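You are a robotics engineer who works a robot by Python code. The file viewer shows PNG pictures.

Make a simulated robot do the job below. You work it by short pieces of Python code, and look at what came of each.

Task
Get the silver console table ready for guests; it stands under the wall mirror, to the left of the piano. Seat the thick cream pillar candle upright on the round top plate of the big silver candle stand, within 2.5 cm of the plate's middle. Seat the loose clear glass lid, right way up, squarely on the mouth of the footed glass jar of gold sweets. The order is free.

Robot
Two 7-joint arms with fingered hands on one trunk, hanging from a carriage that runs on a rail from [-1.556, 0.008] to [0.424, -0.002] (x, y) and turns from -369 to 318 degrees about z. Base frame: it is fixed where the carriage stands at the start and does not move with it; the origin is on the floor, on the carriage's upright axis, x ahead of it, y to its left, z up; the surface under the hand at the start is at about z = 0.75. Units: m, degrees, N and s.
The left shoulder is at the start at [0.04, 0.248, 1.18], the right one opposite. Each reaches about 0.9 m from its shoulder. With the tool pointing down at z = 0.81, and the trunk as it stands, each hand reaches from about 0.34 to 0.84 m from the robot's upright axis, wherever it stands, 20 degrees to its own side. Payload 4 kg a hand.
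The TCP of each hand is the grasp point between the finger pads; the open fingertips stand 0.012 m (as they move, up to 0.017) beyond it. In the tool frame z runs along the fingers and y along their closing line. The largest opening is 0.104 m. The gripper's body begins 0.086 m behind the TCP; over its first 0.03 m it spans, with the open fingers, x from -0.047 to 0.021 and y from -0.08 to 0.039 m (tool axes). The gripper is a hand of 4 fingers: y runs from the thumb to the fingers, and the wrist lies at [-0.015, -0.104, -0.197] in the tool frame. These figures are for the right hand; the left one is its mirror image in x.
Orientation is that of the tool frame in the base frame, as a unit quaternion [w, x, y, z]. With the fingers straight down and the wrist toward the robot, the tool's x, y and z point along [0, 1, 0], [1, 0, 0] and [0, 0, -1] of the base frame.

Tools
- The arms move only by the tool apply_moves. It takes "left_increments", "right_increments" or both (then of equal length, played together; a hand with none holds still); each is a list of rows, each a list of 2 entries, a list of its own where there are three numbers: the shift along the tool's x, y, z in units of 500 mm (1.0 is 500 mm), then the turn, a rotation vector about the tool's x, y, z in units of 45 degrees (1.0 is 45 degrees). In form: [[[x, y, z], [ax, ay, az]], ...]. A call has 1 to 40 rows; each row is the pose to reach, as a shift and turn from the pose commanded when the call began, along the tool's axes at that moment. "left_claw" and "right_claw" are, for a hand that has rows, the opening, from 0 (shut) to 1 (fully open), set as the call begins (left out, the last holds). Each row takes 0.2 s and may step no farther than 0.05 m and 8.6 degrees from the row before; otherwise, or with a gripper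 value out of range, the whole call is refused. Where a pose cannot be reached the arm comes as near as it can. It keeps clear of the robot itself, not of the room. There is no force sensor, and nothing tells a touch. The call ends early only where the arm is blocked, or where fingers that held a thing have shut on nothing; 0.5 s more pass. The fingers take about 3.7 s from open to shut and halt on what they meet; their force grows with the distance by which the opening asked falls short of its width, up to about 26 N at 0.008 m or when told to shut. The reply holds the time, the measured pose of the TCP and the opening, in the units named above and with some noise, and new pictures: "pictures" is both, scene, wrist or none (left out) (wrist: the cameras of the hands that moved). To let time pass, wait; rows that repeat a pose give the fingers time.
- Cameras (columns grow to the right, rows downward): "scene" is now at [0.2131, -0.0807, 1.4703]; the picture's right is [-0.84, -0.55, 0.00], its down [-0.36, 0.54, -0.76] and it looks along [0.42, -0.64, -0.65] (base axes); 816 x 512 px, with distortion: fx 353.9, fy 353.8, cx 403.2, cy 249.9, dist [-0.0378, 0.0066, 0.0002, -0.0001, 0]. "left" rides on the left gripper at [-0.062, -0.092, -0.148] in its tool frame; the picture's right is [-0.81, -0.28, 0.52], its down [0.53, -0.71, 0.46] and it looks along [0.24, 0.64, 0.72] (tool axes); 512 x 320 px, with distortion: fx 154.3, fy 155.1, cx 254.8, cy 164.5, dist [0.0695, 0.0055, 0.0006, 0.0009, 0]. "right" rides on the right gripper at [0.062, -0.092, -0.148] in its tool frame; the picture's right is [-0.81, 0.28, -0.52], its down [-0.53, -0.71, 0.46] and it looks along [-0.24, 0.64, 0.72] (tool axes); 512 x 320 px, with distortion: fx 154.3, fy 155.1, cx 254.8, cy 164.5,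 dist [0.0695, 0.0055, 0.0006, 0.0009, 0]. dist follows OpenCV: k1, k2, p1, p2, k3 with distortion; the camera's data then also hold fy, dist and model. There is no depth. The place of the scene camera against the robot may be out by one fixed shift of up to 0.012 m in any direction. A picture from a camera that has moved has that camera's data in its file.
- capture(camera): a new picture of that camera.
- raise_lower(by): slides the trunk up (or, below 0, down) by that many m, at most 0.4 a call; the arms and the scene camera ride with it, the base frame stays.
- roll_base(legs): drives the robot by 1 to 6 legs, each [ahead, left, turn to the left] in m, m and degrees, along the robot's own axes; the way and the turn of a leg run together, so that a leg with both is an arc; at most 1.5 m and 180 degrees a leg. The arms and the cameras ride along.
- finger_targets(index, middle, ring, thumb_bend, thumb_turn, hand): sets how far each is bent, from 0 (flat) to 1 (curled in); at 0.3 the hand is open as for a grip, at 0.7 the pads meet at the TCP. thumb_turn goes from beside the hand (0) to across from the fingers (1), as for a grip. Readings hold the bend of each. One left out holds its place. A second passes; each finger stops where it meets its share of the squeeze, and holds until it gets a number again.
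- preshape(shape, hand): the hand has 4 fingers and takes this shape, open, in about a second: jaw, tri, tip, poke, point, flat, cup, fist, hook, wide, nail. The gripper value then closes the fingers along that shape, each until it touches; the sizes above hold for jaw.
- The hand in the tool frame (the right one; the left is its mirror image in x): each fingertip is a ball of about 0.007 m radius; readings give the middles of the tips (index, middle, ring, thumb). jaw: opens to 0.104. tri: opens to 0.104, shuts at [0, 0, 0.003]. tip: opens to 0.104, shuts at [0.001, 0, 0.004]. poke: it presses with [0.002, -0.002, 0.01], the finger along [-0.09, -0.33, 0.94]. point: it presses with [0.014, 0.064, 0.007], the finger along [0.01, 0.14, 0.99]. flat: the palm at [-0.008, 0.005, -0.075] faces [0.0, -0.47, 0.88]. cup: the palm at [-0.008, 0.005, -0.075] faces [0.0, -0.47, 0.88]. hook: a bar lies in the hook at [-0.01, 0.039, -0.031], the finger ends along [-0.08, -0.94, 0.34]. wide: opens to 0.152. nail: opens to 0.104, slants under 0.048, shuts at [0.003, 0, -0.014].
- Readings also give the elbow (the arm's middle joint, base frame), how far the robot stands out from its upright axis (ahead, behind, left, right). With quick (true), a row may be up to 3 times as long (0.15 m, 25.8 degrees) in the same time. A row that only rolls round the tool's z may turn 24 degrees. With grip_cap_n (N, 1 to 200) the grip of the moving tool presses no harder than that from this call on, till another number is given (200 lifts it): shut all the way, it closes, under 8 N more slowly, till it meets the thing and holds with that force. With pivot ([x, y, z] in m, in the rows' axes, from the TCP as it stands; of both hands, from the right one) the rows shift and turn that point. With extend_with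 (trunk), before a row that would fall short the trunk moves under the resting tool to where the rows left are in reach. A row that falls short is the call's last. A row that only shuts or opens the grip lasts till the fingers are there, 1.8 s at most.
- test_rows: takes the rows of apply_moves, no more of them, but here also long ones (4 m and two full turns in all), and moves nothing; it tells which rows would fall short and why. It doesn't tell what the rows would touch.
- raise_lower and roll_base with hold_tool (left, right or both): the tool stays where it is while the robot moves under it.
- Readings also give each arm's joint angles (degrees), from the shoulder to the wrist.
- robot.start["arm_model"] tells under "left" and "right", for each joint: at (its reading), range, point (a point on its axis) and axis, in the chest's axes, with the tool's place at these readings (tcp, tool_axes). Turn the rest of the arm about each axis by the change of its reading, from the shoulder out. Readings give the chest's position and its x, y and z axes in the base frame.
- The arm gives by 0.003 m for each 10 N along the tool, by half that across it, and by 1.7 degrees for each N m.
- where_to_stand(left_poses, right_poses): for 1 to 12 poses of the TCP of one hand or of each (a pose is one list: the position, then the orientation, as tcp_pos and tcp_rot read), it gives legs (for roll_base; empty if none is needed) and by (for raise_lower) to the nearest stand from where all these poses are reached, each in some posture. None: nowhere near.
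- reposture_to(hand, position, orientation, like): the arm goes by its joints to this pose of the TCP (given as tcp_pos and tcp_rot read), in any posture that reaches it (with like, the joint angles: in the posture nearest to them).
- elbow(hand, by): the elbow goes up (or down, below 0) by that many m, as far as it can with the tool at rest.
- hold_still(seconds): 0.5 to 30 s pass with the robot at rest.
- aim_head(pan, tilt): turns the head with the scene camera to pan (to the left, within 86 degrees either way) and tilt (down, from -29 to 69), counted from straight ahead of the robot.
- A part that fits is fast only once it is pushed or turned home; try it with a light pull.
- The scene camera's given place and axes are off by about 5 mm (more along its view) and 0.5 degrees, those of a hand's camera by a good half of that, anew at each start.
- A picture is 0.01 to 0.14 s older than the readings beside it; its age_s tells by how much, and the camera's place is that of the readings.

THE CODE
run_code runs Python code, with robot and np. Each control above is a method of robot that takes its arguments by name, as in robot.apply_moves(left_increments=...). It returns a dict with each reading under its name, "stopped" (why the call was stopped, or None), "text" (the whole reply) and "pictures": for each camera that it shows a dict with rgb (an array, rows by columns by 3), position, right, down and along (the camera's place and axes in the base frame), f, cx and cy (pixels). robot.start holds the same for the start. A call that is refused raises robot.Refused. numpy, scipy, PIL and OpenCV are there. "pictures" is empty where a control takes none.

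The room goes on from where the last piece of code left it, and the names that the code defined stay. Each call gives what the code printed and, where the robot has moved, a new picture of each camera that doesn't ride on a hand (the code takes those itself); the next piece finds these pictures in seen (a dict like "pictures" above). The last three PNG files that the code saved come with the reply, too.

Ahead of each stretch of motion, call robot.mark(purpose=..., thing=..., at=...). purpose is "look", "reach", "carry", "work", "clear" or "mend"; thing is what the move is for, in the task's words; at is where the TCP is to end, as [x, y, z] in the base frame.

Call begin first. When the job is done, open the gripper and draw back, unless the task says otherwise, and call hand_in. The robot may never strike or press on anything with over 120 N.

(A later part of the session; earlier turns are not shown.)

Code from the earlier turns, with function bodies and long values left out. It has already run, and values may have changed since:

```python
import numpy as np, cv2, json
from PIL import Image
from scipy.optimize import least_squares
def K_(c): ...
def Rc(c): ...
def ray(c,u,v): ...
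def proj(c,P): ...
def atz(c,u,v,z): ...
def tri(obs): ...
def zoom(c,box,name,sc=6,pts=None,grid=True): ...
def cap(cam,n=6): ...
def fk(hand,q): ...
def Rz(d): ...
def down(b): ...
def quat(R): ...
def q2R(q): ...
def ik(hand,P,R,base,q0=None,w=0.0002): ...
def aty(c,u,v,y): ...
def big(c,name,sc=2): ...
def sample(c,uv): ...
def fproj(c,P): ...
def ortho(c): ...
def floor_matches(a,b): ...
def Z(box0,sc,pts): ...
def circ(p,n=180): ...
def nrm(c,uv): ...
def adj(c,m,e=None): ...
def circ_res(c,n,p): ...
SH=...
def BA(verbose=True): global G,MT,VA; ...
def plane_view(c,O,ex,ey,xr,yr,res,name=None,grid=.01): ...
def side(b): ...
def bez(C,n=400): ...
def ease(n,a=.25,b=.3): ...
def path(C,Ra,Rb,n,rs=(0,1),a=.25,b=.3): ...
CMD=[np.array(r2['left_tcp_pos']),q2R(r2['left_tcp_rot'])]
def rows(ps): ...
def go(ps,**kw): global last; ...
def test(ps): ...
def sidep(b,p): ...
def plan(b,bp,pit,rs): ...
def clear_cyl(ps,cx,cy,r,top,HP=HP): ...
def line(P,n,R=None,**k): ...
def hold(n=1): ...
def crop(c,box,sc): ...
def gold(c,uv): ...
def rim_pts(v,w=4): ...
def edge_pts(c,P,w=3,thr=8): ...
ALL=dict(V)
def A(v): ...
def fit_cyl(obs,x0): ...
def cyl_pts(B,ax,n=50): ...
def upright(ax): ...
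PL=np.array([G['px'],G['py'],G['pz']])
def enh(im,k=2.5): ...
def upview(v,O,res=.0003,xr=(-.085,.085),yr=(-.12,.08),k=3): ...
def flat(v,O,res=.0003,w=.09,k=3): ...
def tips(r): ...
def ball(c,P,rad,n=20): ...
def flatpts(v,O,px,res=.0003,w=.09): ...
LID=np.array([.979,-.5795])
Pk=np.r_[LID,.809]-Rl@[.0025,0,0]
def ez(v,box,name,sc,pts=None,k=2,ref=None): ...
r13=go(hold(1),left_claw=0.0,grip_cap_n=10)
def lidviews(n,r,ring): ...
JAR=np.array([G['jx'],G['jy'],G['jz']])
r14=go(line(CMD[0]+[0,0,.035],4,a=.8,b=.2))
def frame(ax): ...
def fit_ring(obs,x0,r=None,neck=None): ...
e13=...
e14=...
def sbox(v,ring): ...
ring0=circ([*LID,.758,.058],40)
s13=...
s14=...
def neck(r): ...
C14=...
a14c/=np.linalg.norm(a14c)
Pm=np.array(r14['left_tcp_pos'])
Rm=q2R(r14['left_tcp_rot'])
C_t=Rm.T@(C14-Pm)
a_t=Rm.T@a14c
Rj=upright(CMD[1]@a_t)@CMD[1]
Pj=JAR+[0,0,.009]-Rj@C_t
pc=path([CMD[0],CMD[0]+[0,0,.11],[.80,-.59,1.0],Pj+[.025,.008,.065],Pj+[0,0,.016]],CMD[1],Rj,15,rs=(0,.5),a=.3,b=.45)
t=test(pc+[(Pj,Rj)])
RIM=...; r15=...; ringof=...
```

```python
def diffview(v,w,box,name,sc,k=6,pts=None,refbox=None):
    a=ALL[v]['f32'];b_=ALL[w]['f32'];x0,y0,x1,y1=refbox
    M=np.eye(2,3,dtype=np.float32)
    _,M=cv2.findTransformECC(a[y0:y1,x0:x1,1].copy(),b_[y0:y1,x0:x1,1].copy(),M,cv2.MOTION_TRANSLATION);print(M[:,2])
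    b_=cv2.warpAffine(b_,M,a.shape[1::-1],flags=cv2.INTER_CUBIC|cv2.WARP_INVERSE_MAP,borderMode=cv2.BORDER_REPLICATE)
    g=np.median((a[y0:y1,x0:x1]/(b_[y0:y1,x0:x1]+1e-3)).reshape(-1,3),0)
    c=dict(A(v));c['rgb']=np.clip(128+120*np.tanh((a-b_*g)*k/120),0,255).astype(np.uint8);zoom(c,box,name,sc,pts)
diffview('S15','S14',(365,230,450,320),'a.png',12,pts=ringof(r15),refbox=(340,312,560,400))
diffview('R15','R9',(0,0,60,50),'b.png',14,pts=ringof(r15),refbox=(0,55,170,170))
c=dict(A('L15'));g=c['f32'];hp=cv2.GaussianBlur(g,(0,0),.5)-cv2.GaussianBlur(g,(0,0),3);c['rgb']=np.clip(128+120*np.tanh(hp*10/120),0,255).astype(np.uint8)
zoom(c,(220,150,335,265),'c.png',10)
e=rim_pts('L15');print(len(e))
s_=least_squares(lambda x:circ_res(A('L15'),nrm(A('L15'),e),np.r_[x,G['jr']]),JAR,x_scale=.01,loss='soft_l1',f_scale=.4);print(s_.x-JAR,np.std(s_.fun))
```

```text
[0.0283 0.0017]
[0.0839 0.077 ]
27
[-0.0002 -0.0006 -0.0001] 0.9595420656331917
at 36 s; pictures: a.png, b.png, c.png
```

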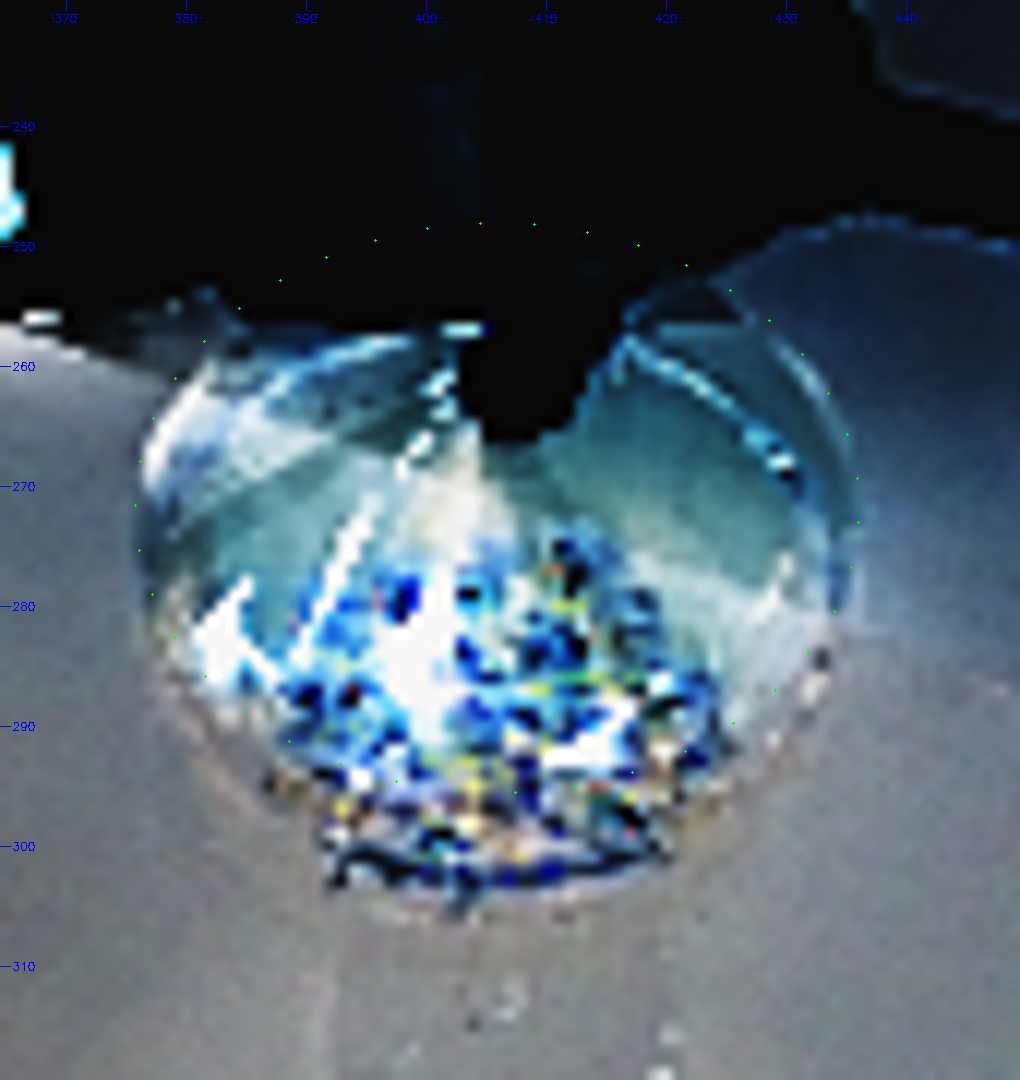

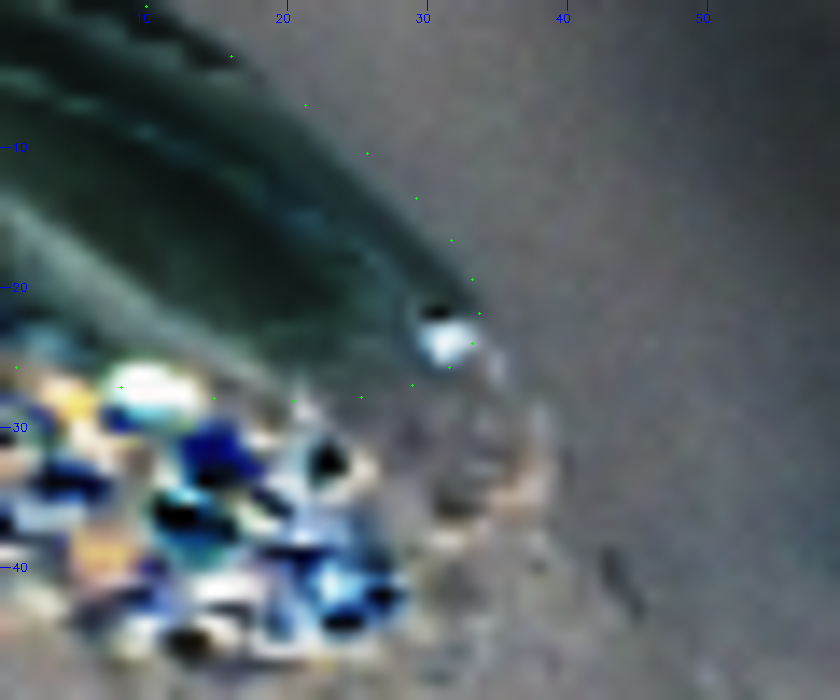

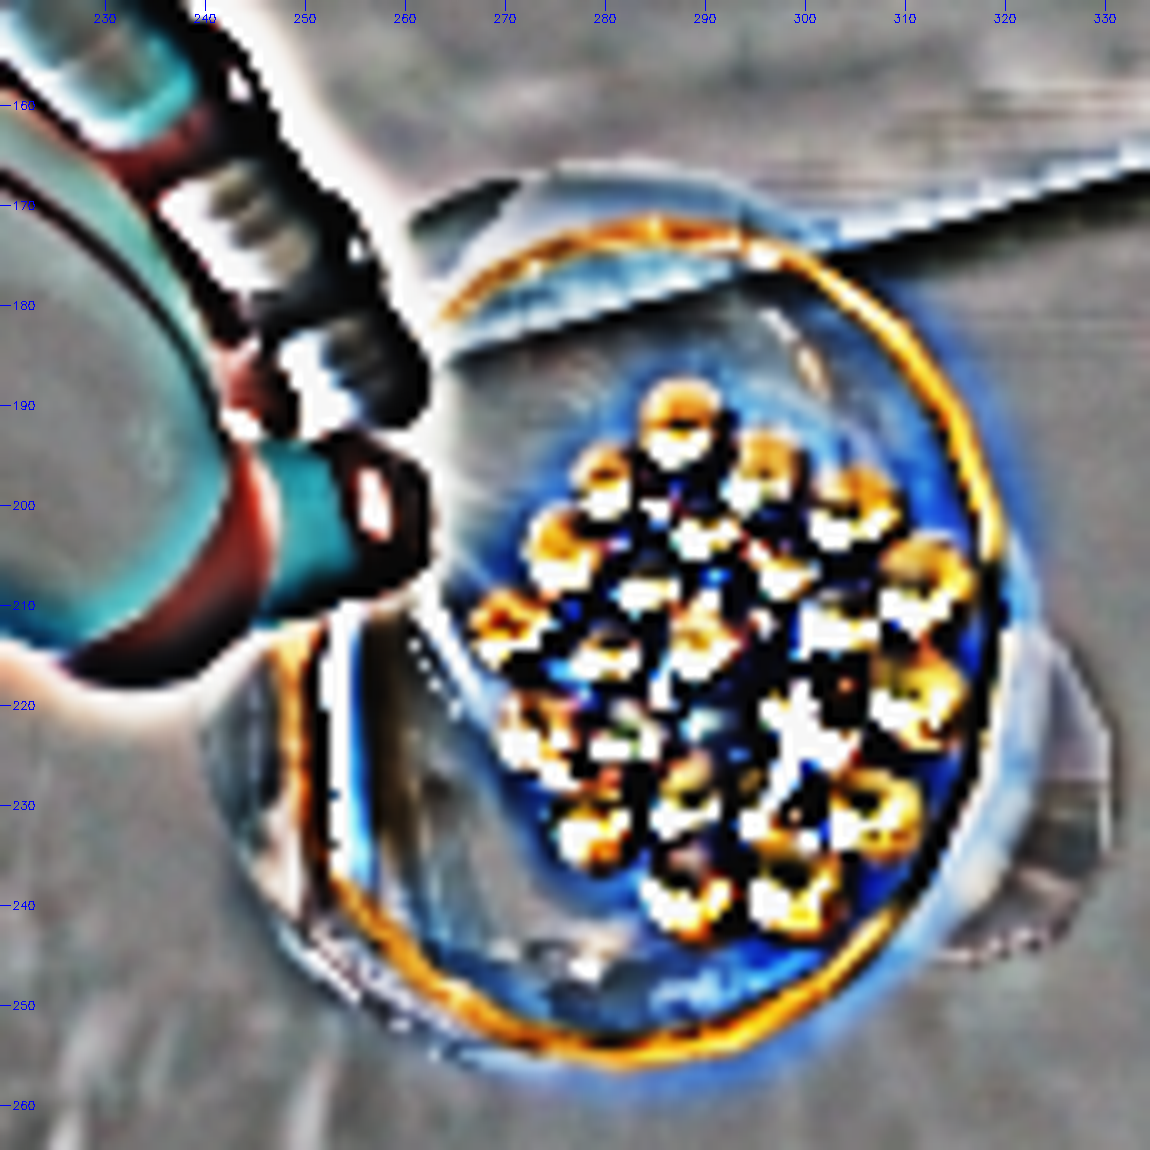

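```python
e15=Z((220,150),10,[(415,220),(470,190),(520,177),(620,166),(700,180),(760,210),(800,243),(200,735),(220,820),(260,900),(320,980),(400,1035),(480,1064)])
s15=Z((365,230),12,[(205,360),(160,425),(137,510),(147,600),(725,292),(800,358),(845,445),(857,530),(845,610)])
rr15=Z((0,0),14,[(175,18),(240,66),(330,142),(420,232),(478,305)])
x0=[*(JAR+[0,0,.025]),0,0];nk=neck(r15)
print('jar',JAR,'pred',ringof(r15).mean(0),q2R(r15['left_tcp_rot'])@a_t,'neck',nk)
fit_ring([(A('L15'),e15,.0585)],x0,neck=nk)
fit_ring([(A('L15'),e15,.0585),(A('S15'),s15,.058),(A('R15'),rr15,.058)],x0)
C15,a15=fit_ring([(A('L15'),e15,.0585),(A('S15'),s15,.058),(A('R15'),rr15,.058)],x0,neck=nk)
print(C15-JAR)
rim15=Z((220,150),10,[(470,295),(560,245),(660,231),(800,265),(890,328),(955,420),(991,530),(880,925),(800,1003),(720,1043),(620,1058),(520,1040),(420,978),(350,893),(296,750)])
s_=least_squares(lambda x:circ_res(A('L15'),nrm(A('L15'),rim15),np.r_[x,G['jr']]),JAR,x_scale=.01);print('rim',s_.x-JAR,np.std(s_.fun))
```

```text
neck tool [0.0057 0.0001] 0.012300553990841234
jar [ 0.6418 -0.6343  0.8849] pred [ 0.6408 -0.6347  0.911 ] [0.0035 0.0006 1.    ] neck [ 0.6435 -0.6333  0.9515]
centre [ 0.6412 -0.6335  0.91  ] axis [0.0487 0.0086 0.9988] tilt 2.83 rms 0.16 [ 0.0003 -0.0001  0.0416]
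centre [ 0.6398 -0.6325  0.9094] axis [-0.0058  0.0498  0.9987] tilt 2.88 rms 0.25 
centre [ 0.6407 -0.6333  0.9101] axis [0.0396 0.0135 0.9991] tilt 2.4 rms 0.35 [ 0.0012 -0.0005  0.0415]
[-0.0011  0.001   0.0253]
rim [-0.0012  0.      0.0016] 0.20613825232544544
at 36 s; pictures: none, as the robot has not moved
```

```python
U=upright(np.array([.01,.012,1])/np.linalg.norm([.01,.012,1]))
Pm=np.array(r15['left_tcp_pos']);Rm=q2R(r15['left_tcp_rot']);C_t=Rm.T@(C15-Pm);a_t=Rm.T@U.T@[0,0,1]
tgt=np.array([JAR[0]-.0003,JAR[1],C15[2]-.018])
Pj=CMD[0]+(tgt-U@Rm@C_t-Pm);print(Pj-CMD[0])
r16=go(path([CMD[0],Pj+[0,0,.008],Pj],CMD[1],U@CMD[1],5,rs=(0,.6),a=.2,b=.7))
for k,cm in(('L','left'),('S','scene'),('R','right')): ALL[k+'16']=cap(cm,10)
ez('L16',(220,150,335,265),'a.png',10,np.vstack([ringof(r16),RIM]),k=1.2)
diffview('S16','S14',(365,240,450,335),'b.png',10,pts=ringof(r16),refbox=(340,330,560,400))
diffview('R16','R9',(0,0,60,50),'c.png',14,pts=ringof(r16),refbox=(0,55,170,170))
print(ringof(r16).mean(0)-JAR)
```

```text
[ 0.0003 -0.0016 -0.0181]
rows 5 max step 0.0053 0.43
stopped None t 37.5 pos [0.637, -0.6362, 0.936] err [-1.7726  0.0589  0.4669] rot err [-0.2082 -0.1805  0.3285]
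left_opening 0.0056
left_bend [0.71, 0.67, 0.71, 0.66, 1.0]
left_fingertips [[-0.006, 0.0038, 0.0047], [0.0122, 0.0106, 0.0039], [0.0281, 0.0026, -0.0006], [0.0003, -0.0109, 0.0026]]
left_joint angles [81.4, 34.3, -86.2, 90.6, 43.5, -82.9, 72.7]
left_elbow [0.8497, -0.2921, 1.1389]
chest position [0.4192, -0.0005, 1.1792]
: [19.9, 48.0]
[-0.0013  0.0243]
[0.0033 0.0393]
[-0.001   0.0003  0.0067]
at 38 s; pictures: scene, a.png, b.png, c.png
```

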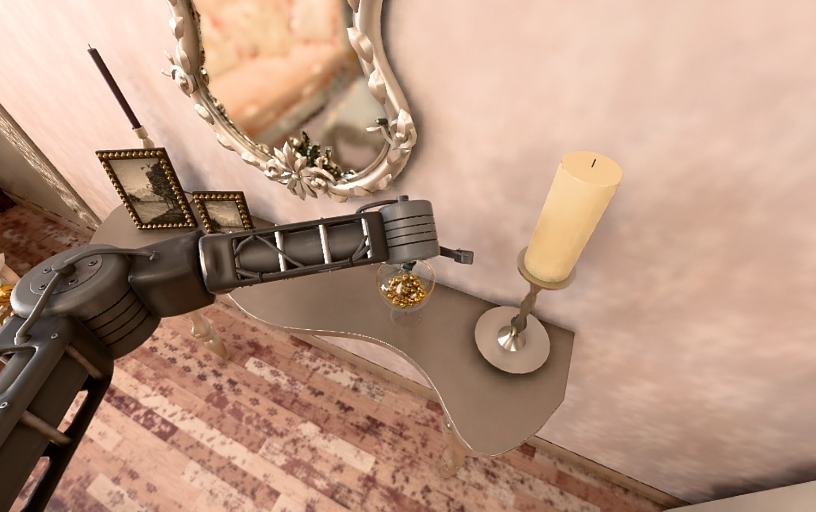

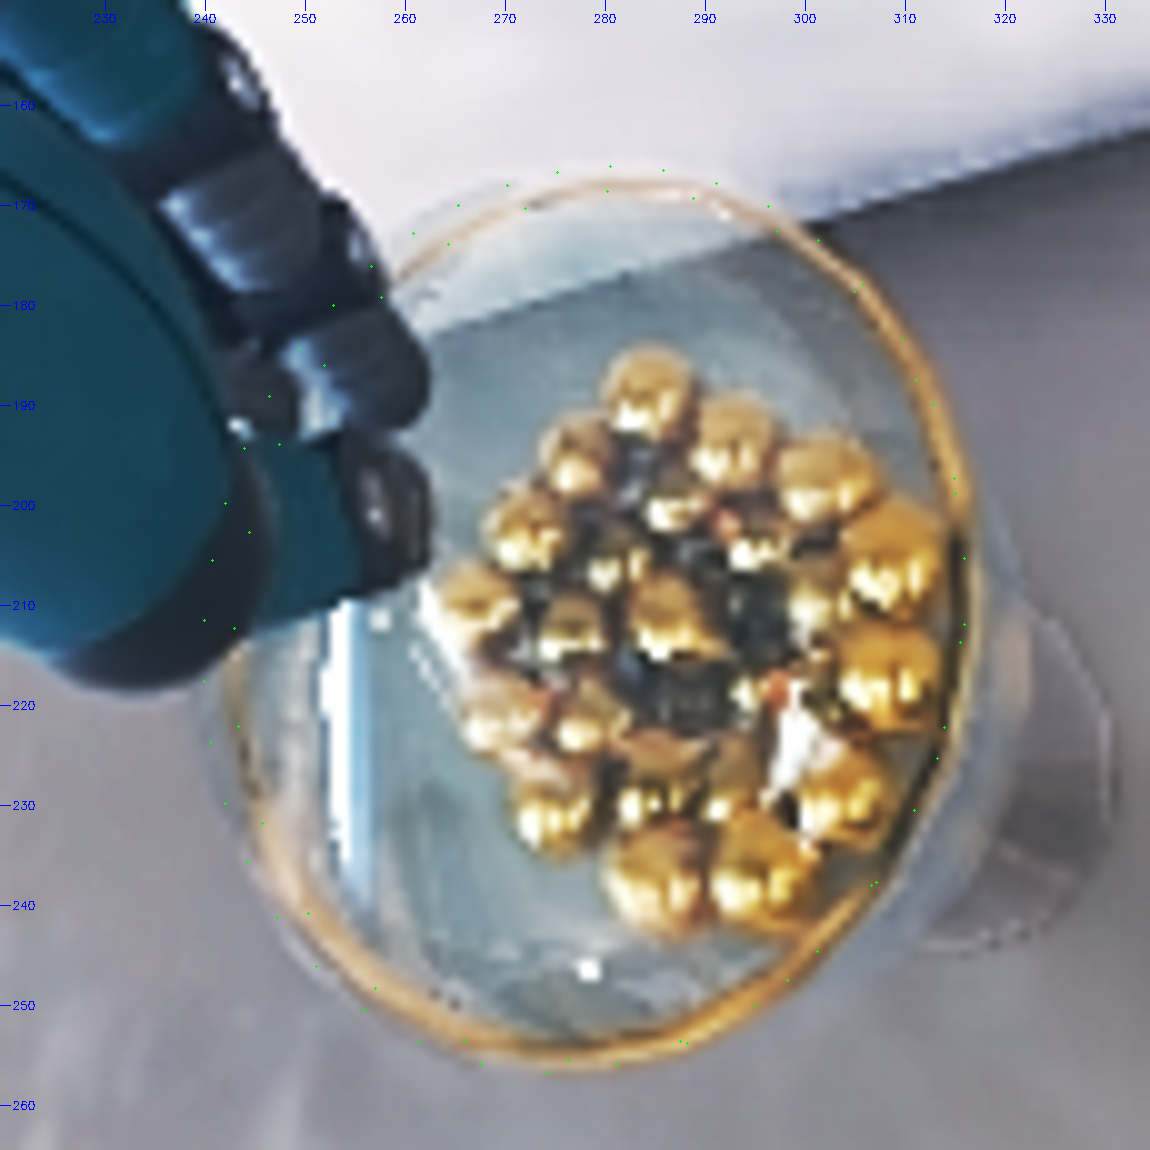

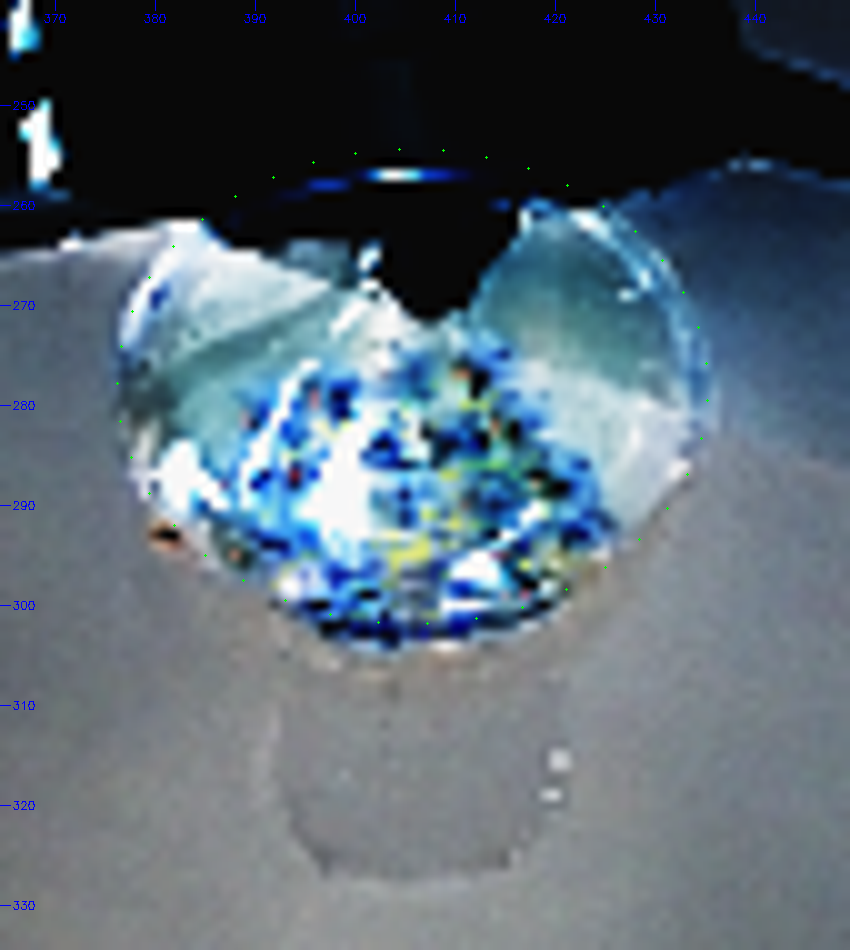

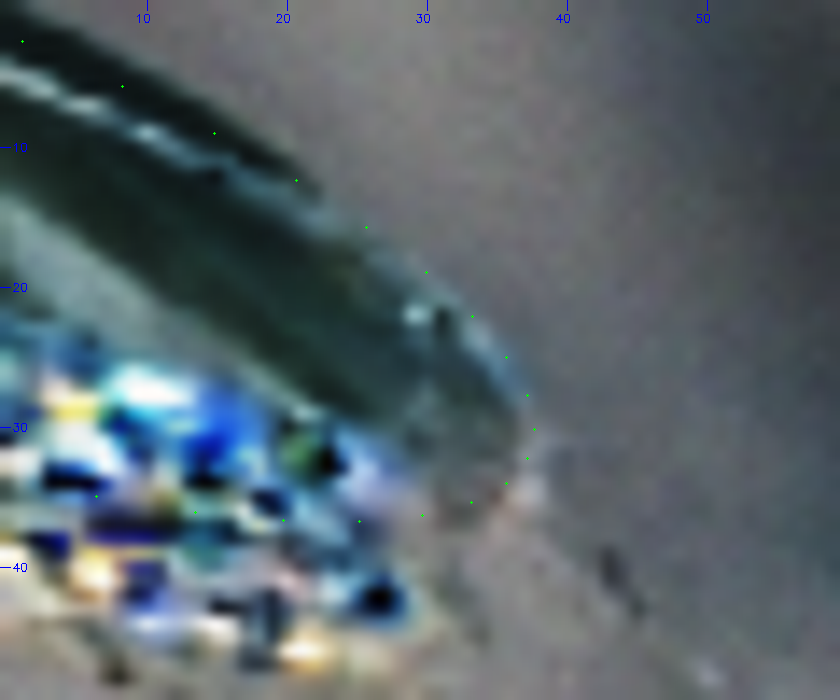

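```python
r17=go(line(CMD[0]+[.0005,0,-.0042],2))
for k,cm in(('L','left'),('S','scene'),('R','right')): ALL[k+'17']=cap(cm,10)
ez('L17',(220,150,335,265),'a.png',10,np.vstack([ringof(r17),RIM]),k=1.2)
b=(220,150,335,265);a6,a7=crop(ALL['L16'],b,8),crop(ALL['L17'],b,8)
Image.fromarray(np.dstack([a6[...,1],a7[...,1],a7[...,1]])).save('b.png')
diffview('S17','S14',(365,240,450,335),'c.png',10,pts=ringof(r17),refbox=(340,330,560,400))
print(ringof(r17).mean(0)-JAR)
```

```text
rows 2 max step 0.0022 0
stopped None t 38.4 pos [0.6388, -0.637, 0.9319] err [-0.4726 -0.7411  0.5669] rot err [-0.3208 -0.2003  0.3218]
left_opening 0.0056
left_bend [0.71, 0.68, 0.71, 0.66, 1.0]
left_fingertips [[-0.006, 0.0038, 0.0047], [0.0121, 0.0104, 0.004], [0.0281, 0.0026, -0.0006], [0.0003, -0.0109, 0.0026]]
left_joint angles [81.1, 34.5, -86.3, 90.7, 43.1, -82.6, 72.9]
left_elbow [0.8502, -0.2912, 1.1367]
chest position [0.4192, -0.0005, 1.1792]
: [19.9, 48.0]
[ 0.0166 -0.0592]
[ 0.0008 -0.0006  0.0026]
at 39 s; pictures: scene, a.png, b.png, c.png
```

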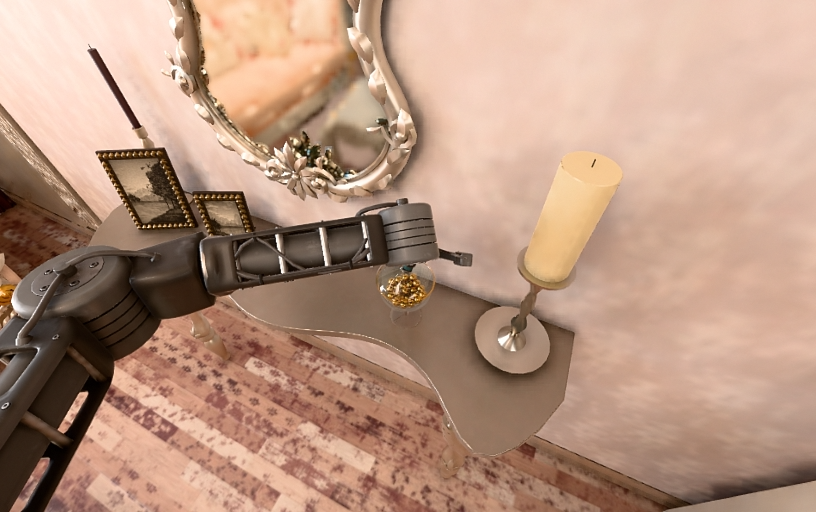

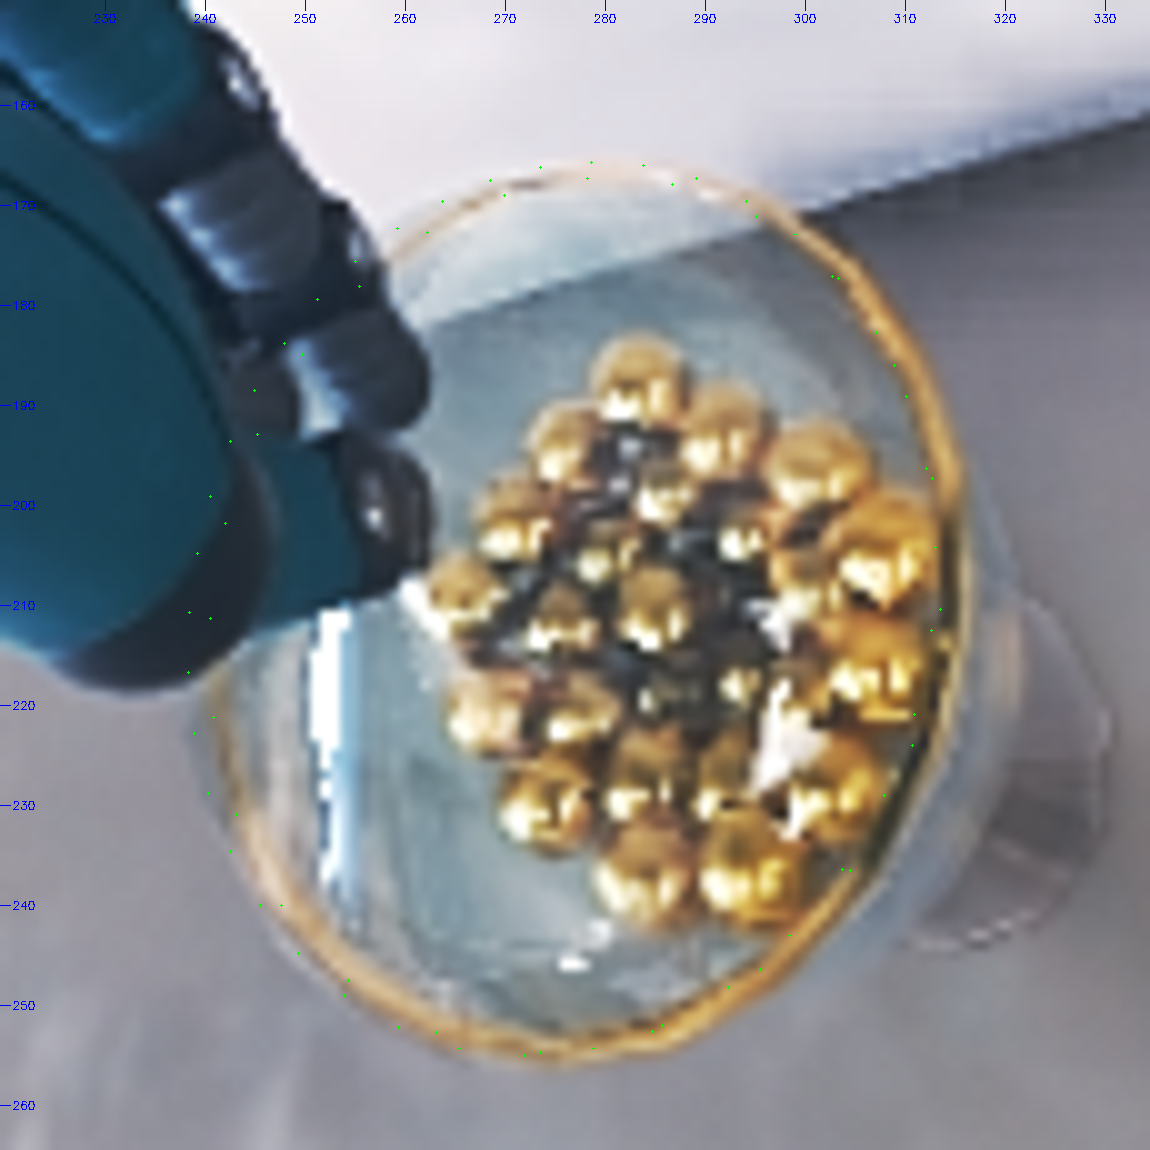

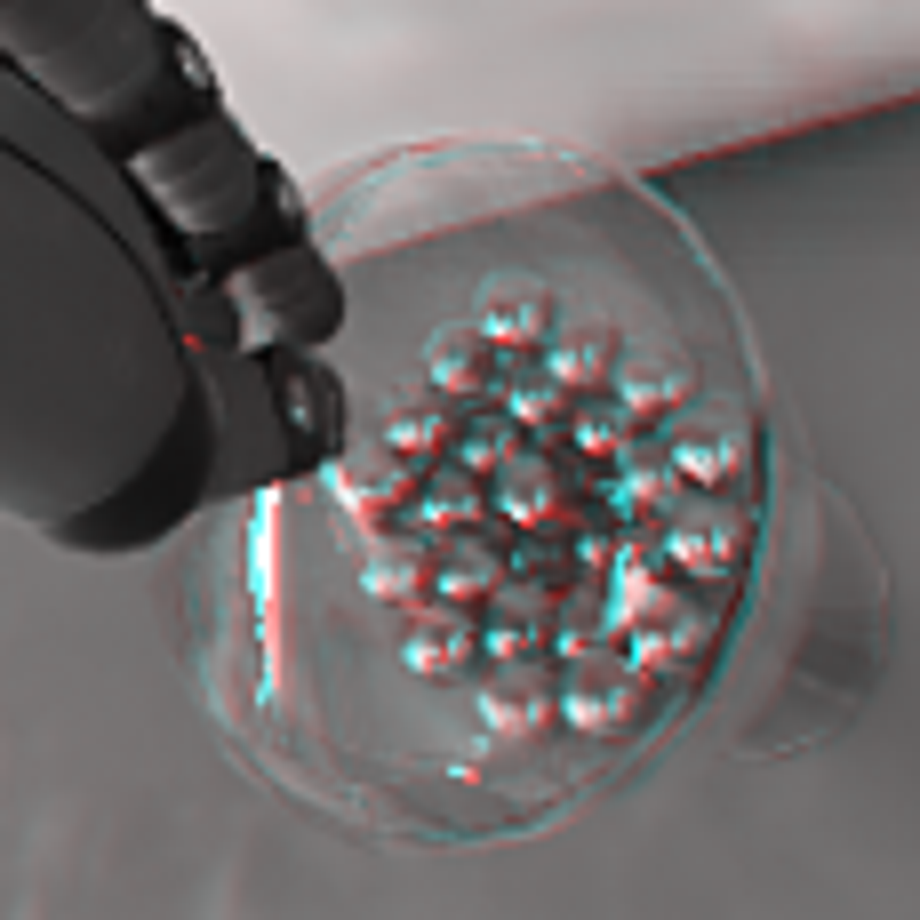

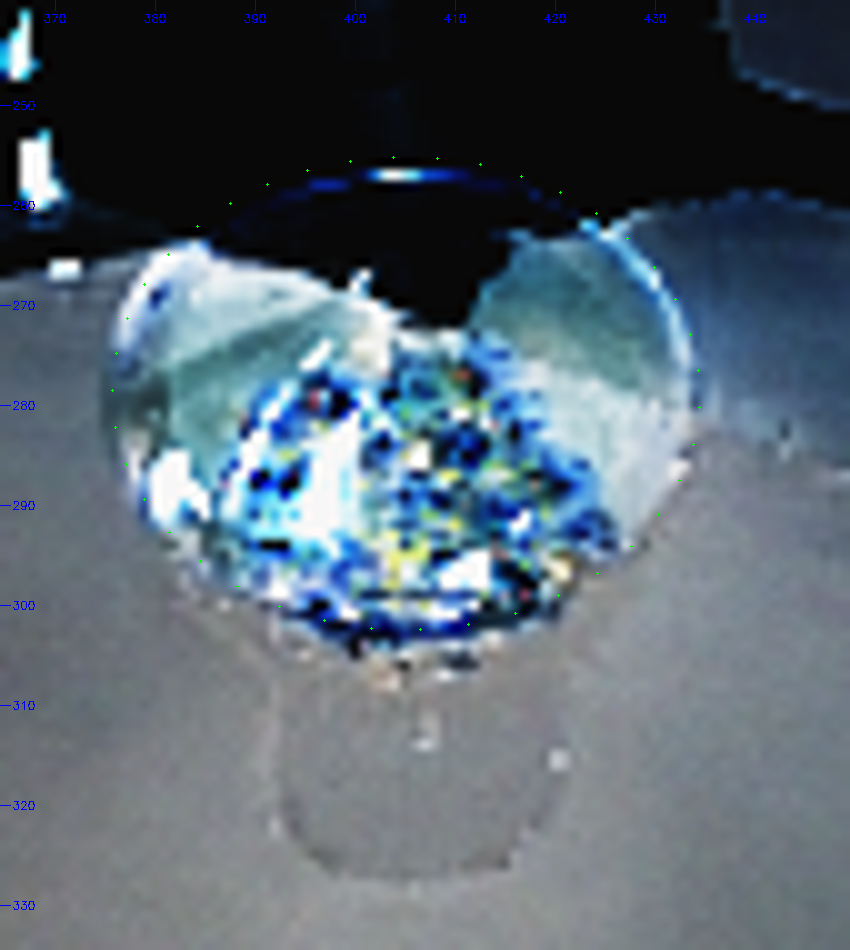

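```python
Pend=np.array([.72,-.50,1.06])
robot.mark(purpose='clear',thing='clear glass lid',at=Pend.tolist())
r18=go(hold(1),left_claw=.45)
for k,cm in(('L','left'),('S','scene'),('R','right')): ALL[k+'18']=cap(cm,10)
ez('L18',(220,150,335,265),'a.png',10,None,k=1.2)
diffview('S18','S14',(365,240,450,335),'b.png',10,pts=RIM,refbox=(340,330,560,400))
diffview('R18','R9',(0,0,60,50),'c.png',14,pts=RIM,refbox=(0,55,170,170))
```

```text
rows 1 max step 0 0
stopped None t 40.1 pos [0.6386, -0.6367, 0.9316] err [-0.6726 -0.4411  0.2669] rot err [0.09   0.1042 0.3469]
left_opening 0.0471
left_bend [0.52, 0.52, 0.52, 0.51, 1.0]
left_fingertips [[-0.0059, 0.0305, 0.0042], [0.0111, 0.0304, 0.004], [0.0278, 0.031, 0.001], [-0.0003, -0.0316, 0.0026]]
left_joint angles [81.0, 34.3, -86.2, 90.4, 43.6, -82.6, 72.6]
left_elbow [0.8513, -0.2925, 1.1345]
chest position [0.4192, -0.0005, 1.1792]
: [19.9, 48.0]
[ 0.003  -0.0586]
[ 0.0678 -0.0055]
at 40 s; pictures: scene, a.png, b.png, c.png
```

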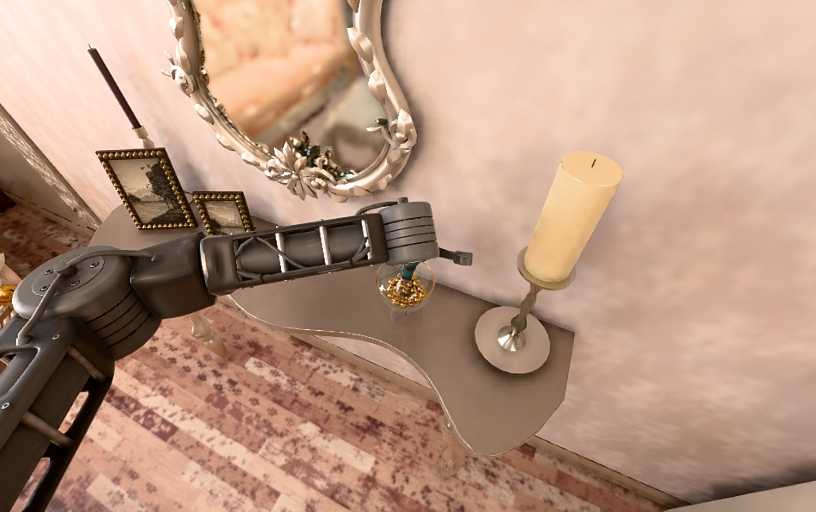

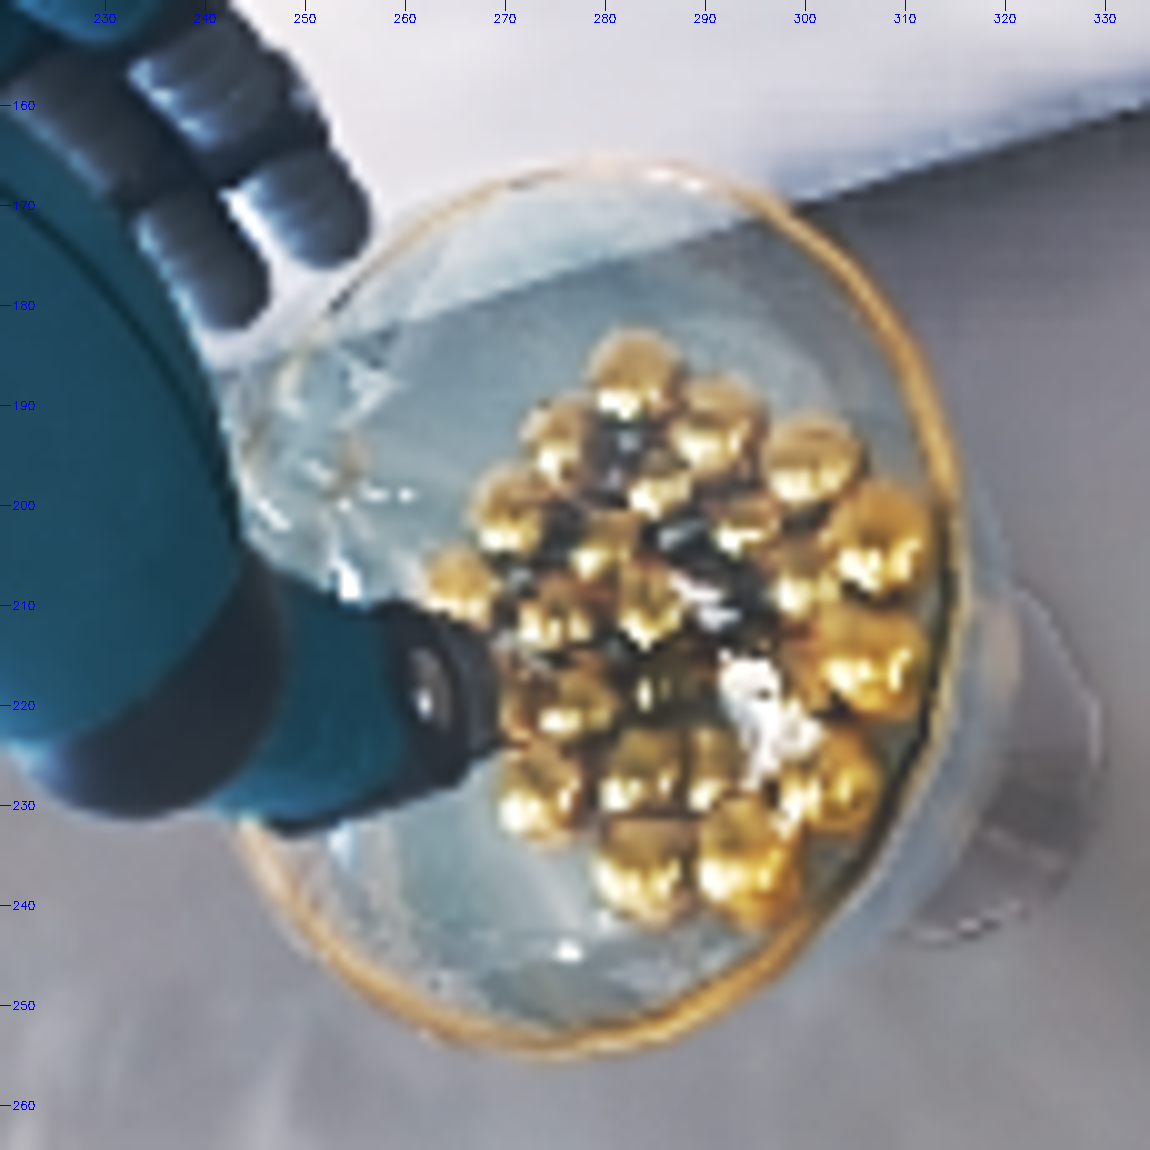

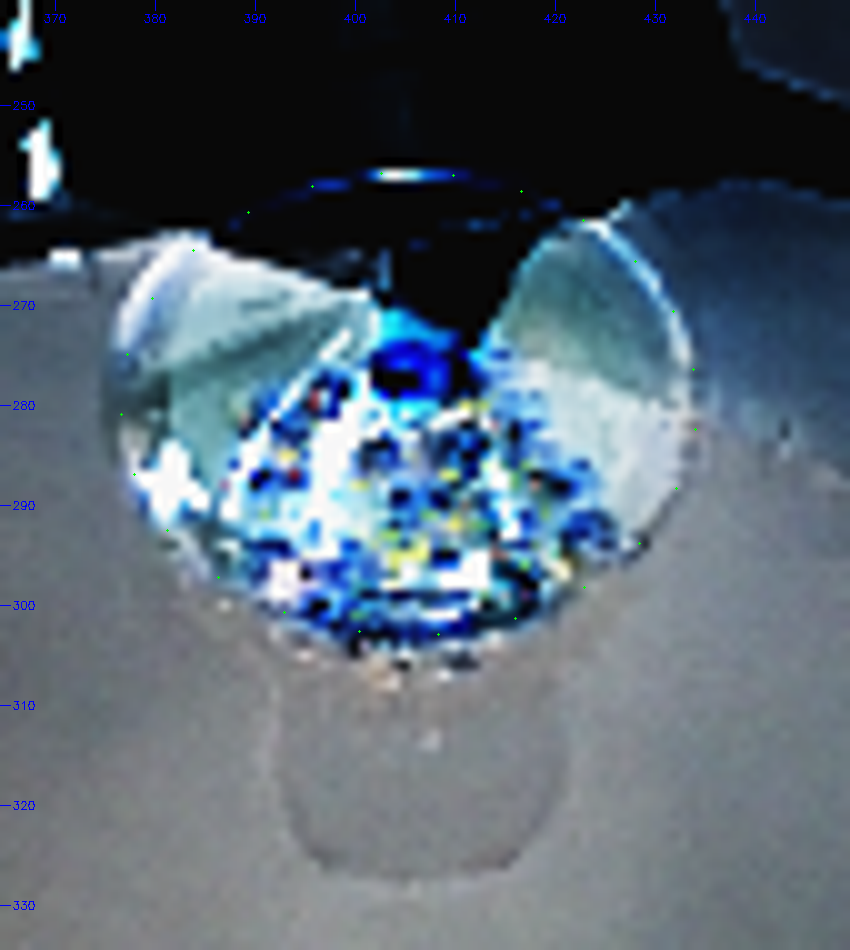

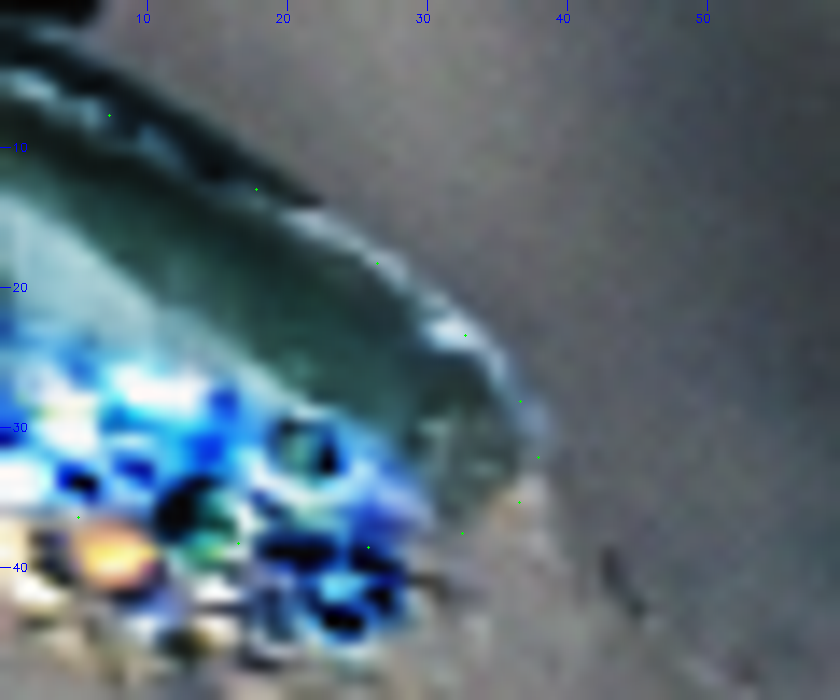

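```python
Pend=np.array([.77,-.50,1.04])
pd=path([CMD[0],CMD[0]+[0,.003,.07],CMD[0]+[.03,.05,.10],Pend],CMD[1],down(-90),8,rs=(.3,1),a=.35,b=.35)
t=test(pd);print(t['text'],[(P-CMD[0]).round(3) for P,_ in pd[:4]])
if t['text'].startswith('every'):
    robot.mark(purpose='clear',thing='clear glass lid',at=Pend.tolist())
    r19=go(pd,left_claw=1.0)
    for k,cm in(('L','left'),('S','scene'),('R','right')): ALL[k+'19']=cap(cm,10)
    axis=np.array([JAR+[0,0,h] for h in(.04,.055,.07)])
    diffview('S19','S14',(365,235,450,335),'a.png',10,pts=np.vstack([circ([*JAR[:2],JAR[2]+.004,.0585],30),axis]),refbox=(340,330,560,400))
    zoom(A('S19'),(360,140,640,390),'b.png',5,cyl_pts(PL,np.array([0,0,1.])))
    Image.fromarray(np.clip(128+3*(ALL['S19']['f32']-ALL['S3']['f32']),0,255).astype(np.uint8)).resize((1632,1024)).save('c.png')
    c=A('S19');H=G['cz']-G['tz']
    e=edge_pts(c,circ([*PL[:2],PL[2]+H,G['cr']],40),3,10)
    s_=least_squares(lambda x:circ_res(c,nrm(c,e),np.r_[x,PL[2]+H,G['cr']]),PL[:2],x_scale=.01,loss='soft_l1',f_scale=.4);print('candle top off plate axis, mm',(s_.x-PL[:2])*1000,len(e))
```

```text
every row is in reach
left fingertips at the last pose, as now bent (base frame): [[0.763, -0.53, 1.036], [0.78, -0.53, 1.036], [0.797, -0.531, 1.04], [0.769, -0.468, 1.037]] [array([0.   , 0.001, 0.011]), array([0.005, 0.008, 0.04 ]), array([0.02 , 0.028, 0.07 ]), array([0.044, 0.055, 0.088])]
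rows 8 max step 0.0403 5.0
stopped None t 42.2 pos [0.7688, -0.4967, 1.0403] err [-1.2  3.3  0.3] rot err [-0.1146 -0.2292  0.2292]
left_opening 0.0966
left_bend [0.31, 0.3, 0.3, 0.33, 0.97]
left_fingertips [[-0.0062, 0.0592, 0.0019], [0.0116, 0.0593, 0.0048], [0.028, 0.059, -0.0002], [0.0, -0.0592, 0.0016]]
left_joint angles [85.1, 75.5, -74.7, 120.4, 69.4, -71.7, 42.8]
left_elbow [0.9837, -0.1071, 1.1763]
chest position [0.42, -0.002, 1.1768]
: [19.9, 48.0]
[-0.0651  0.2349]
candle top off plate axis, mm [-1.0613 -1.3746] 37
at 47 s; pictures: scene, a.png, b.png, c.png
```

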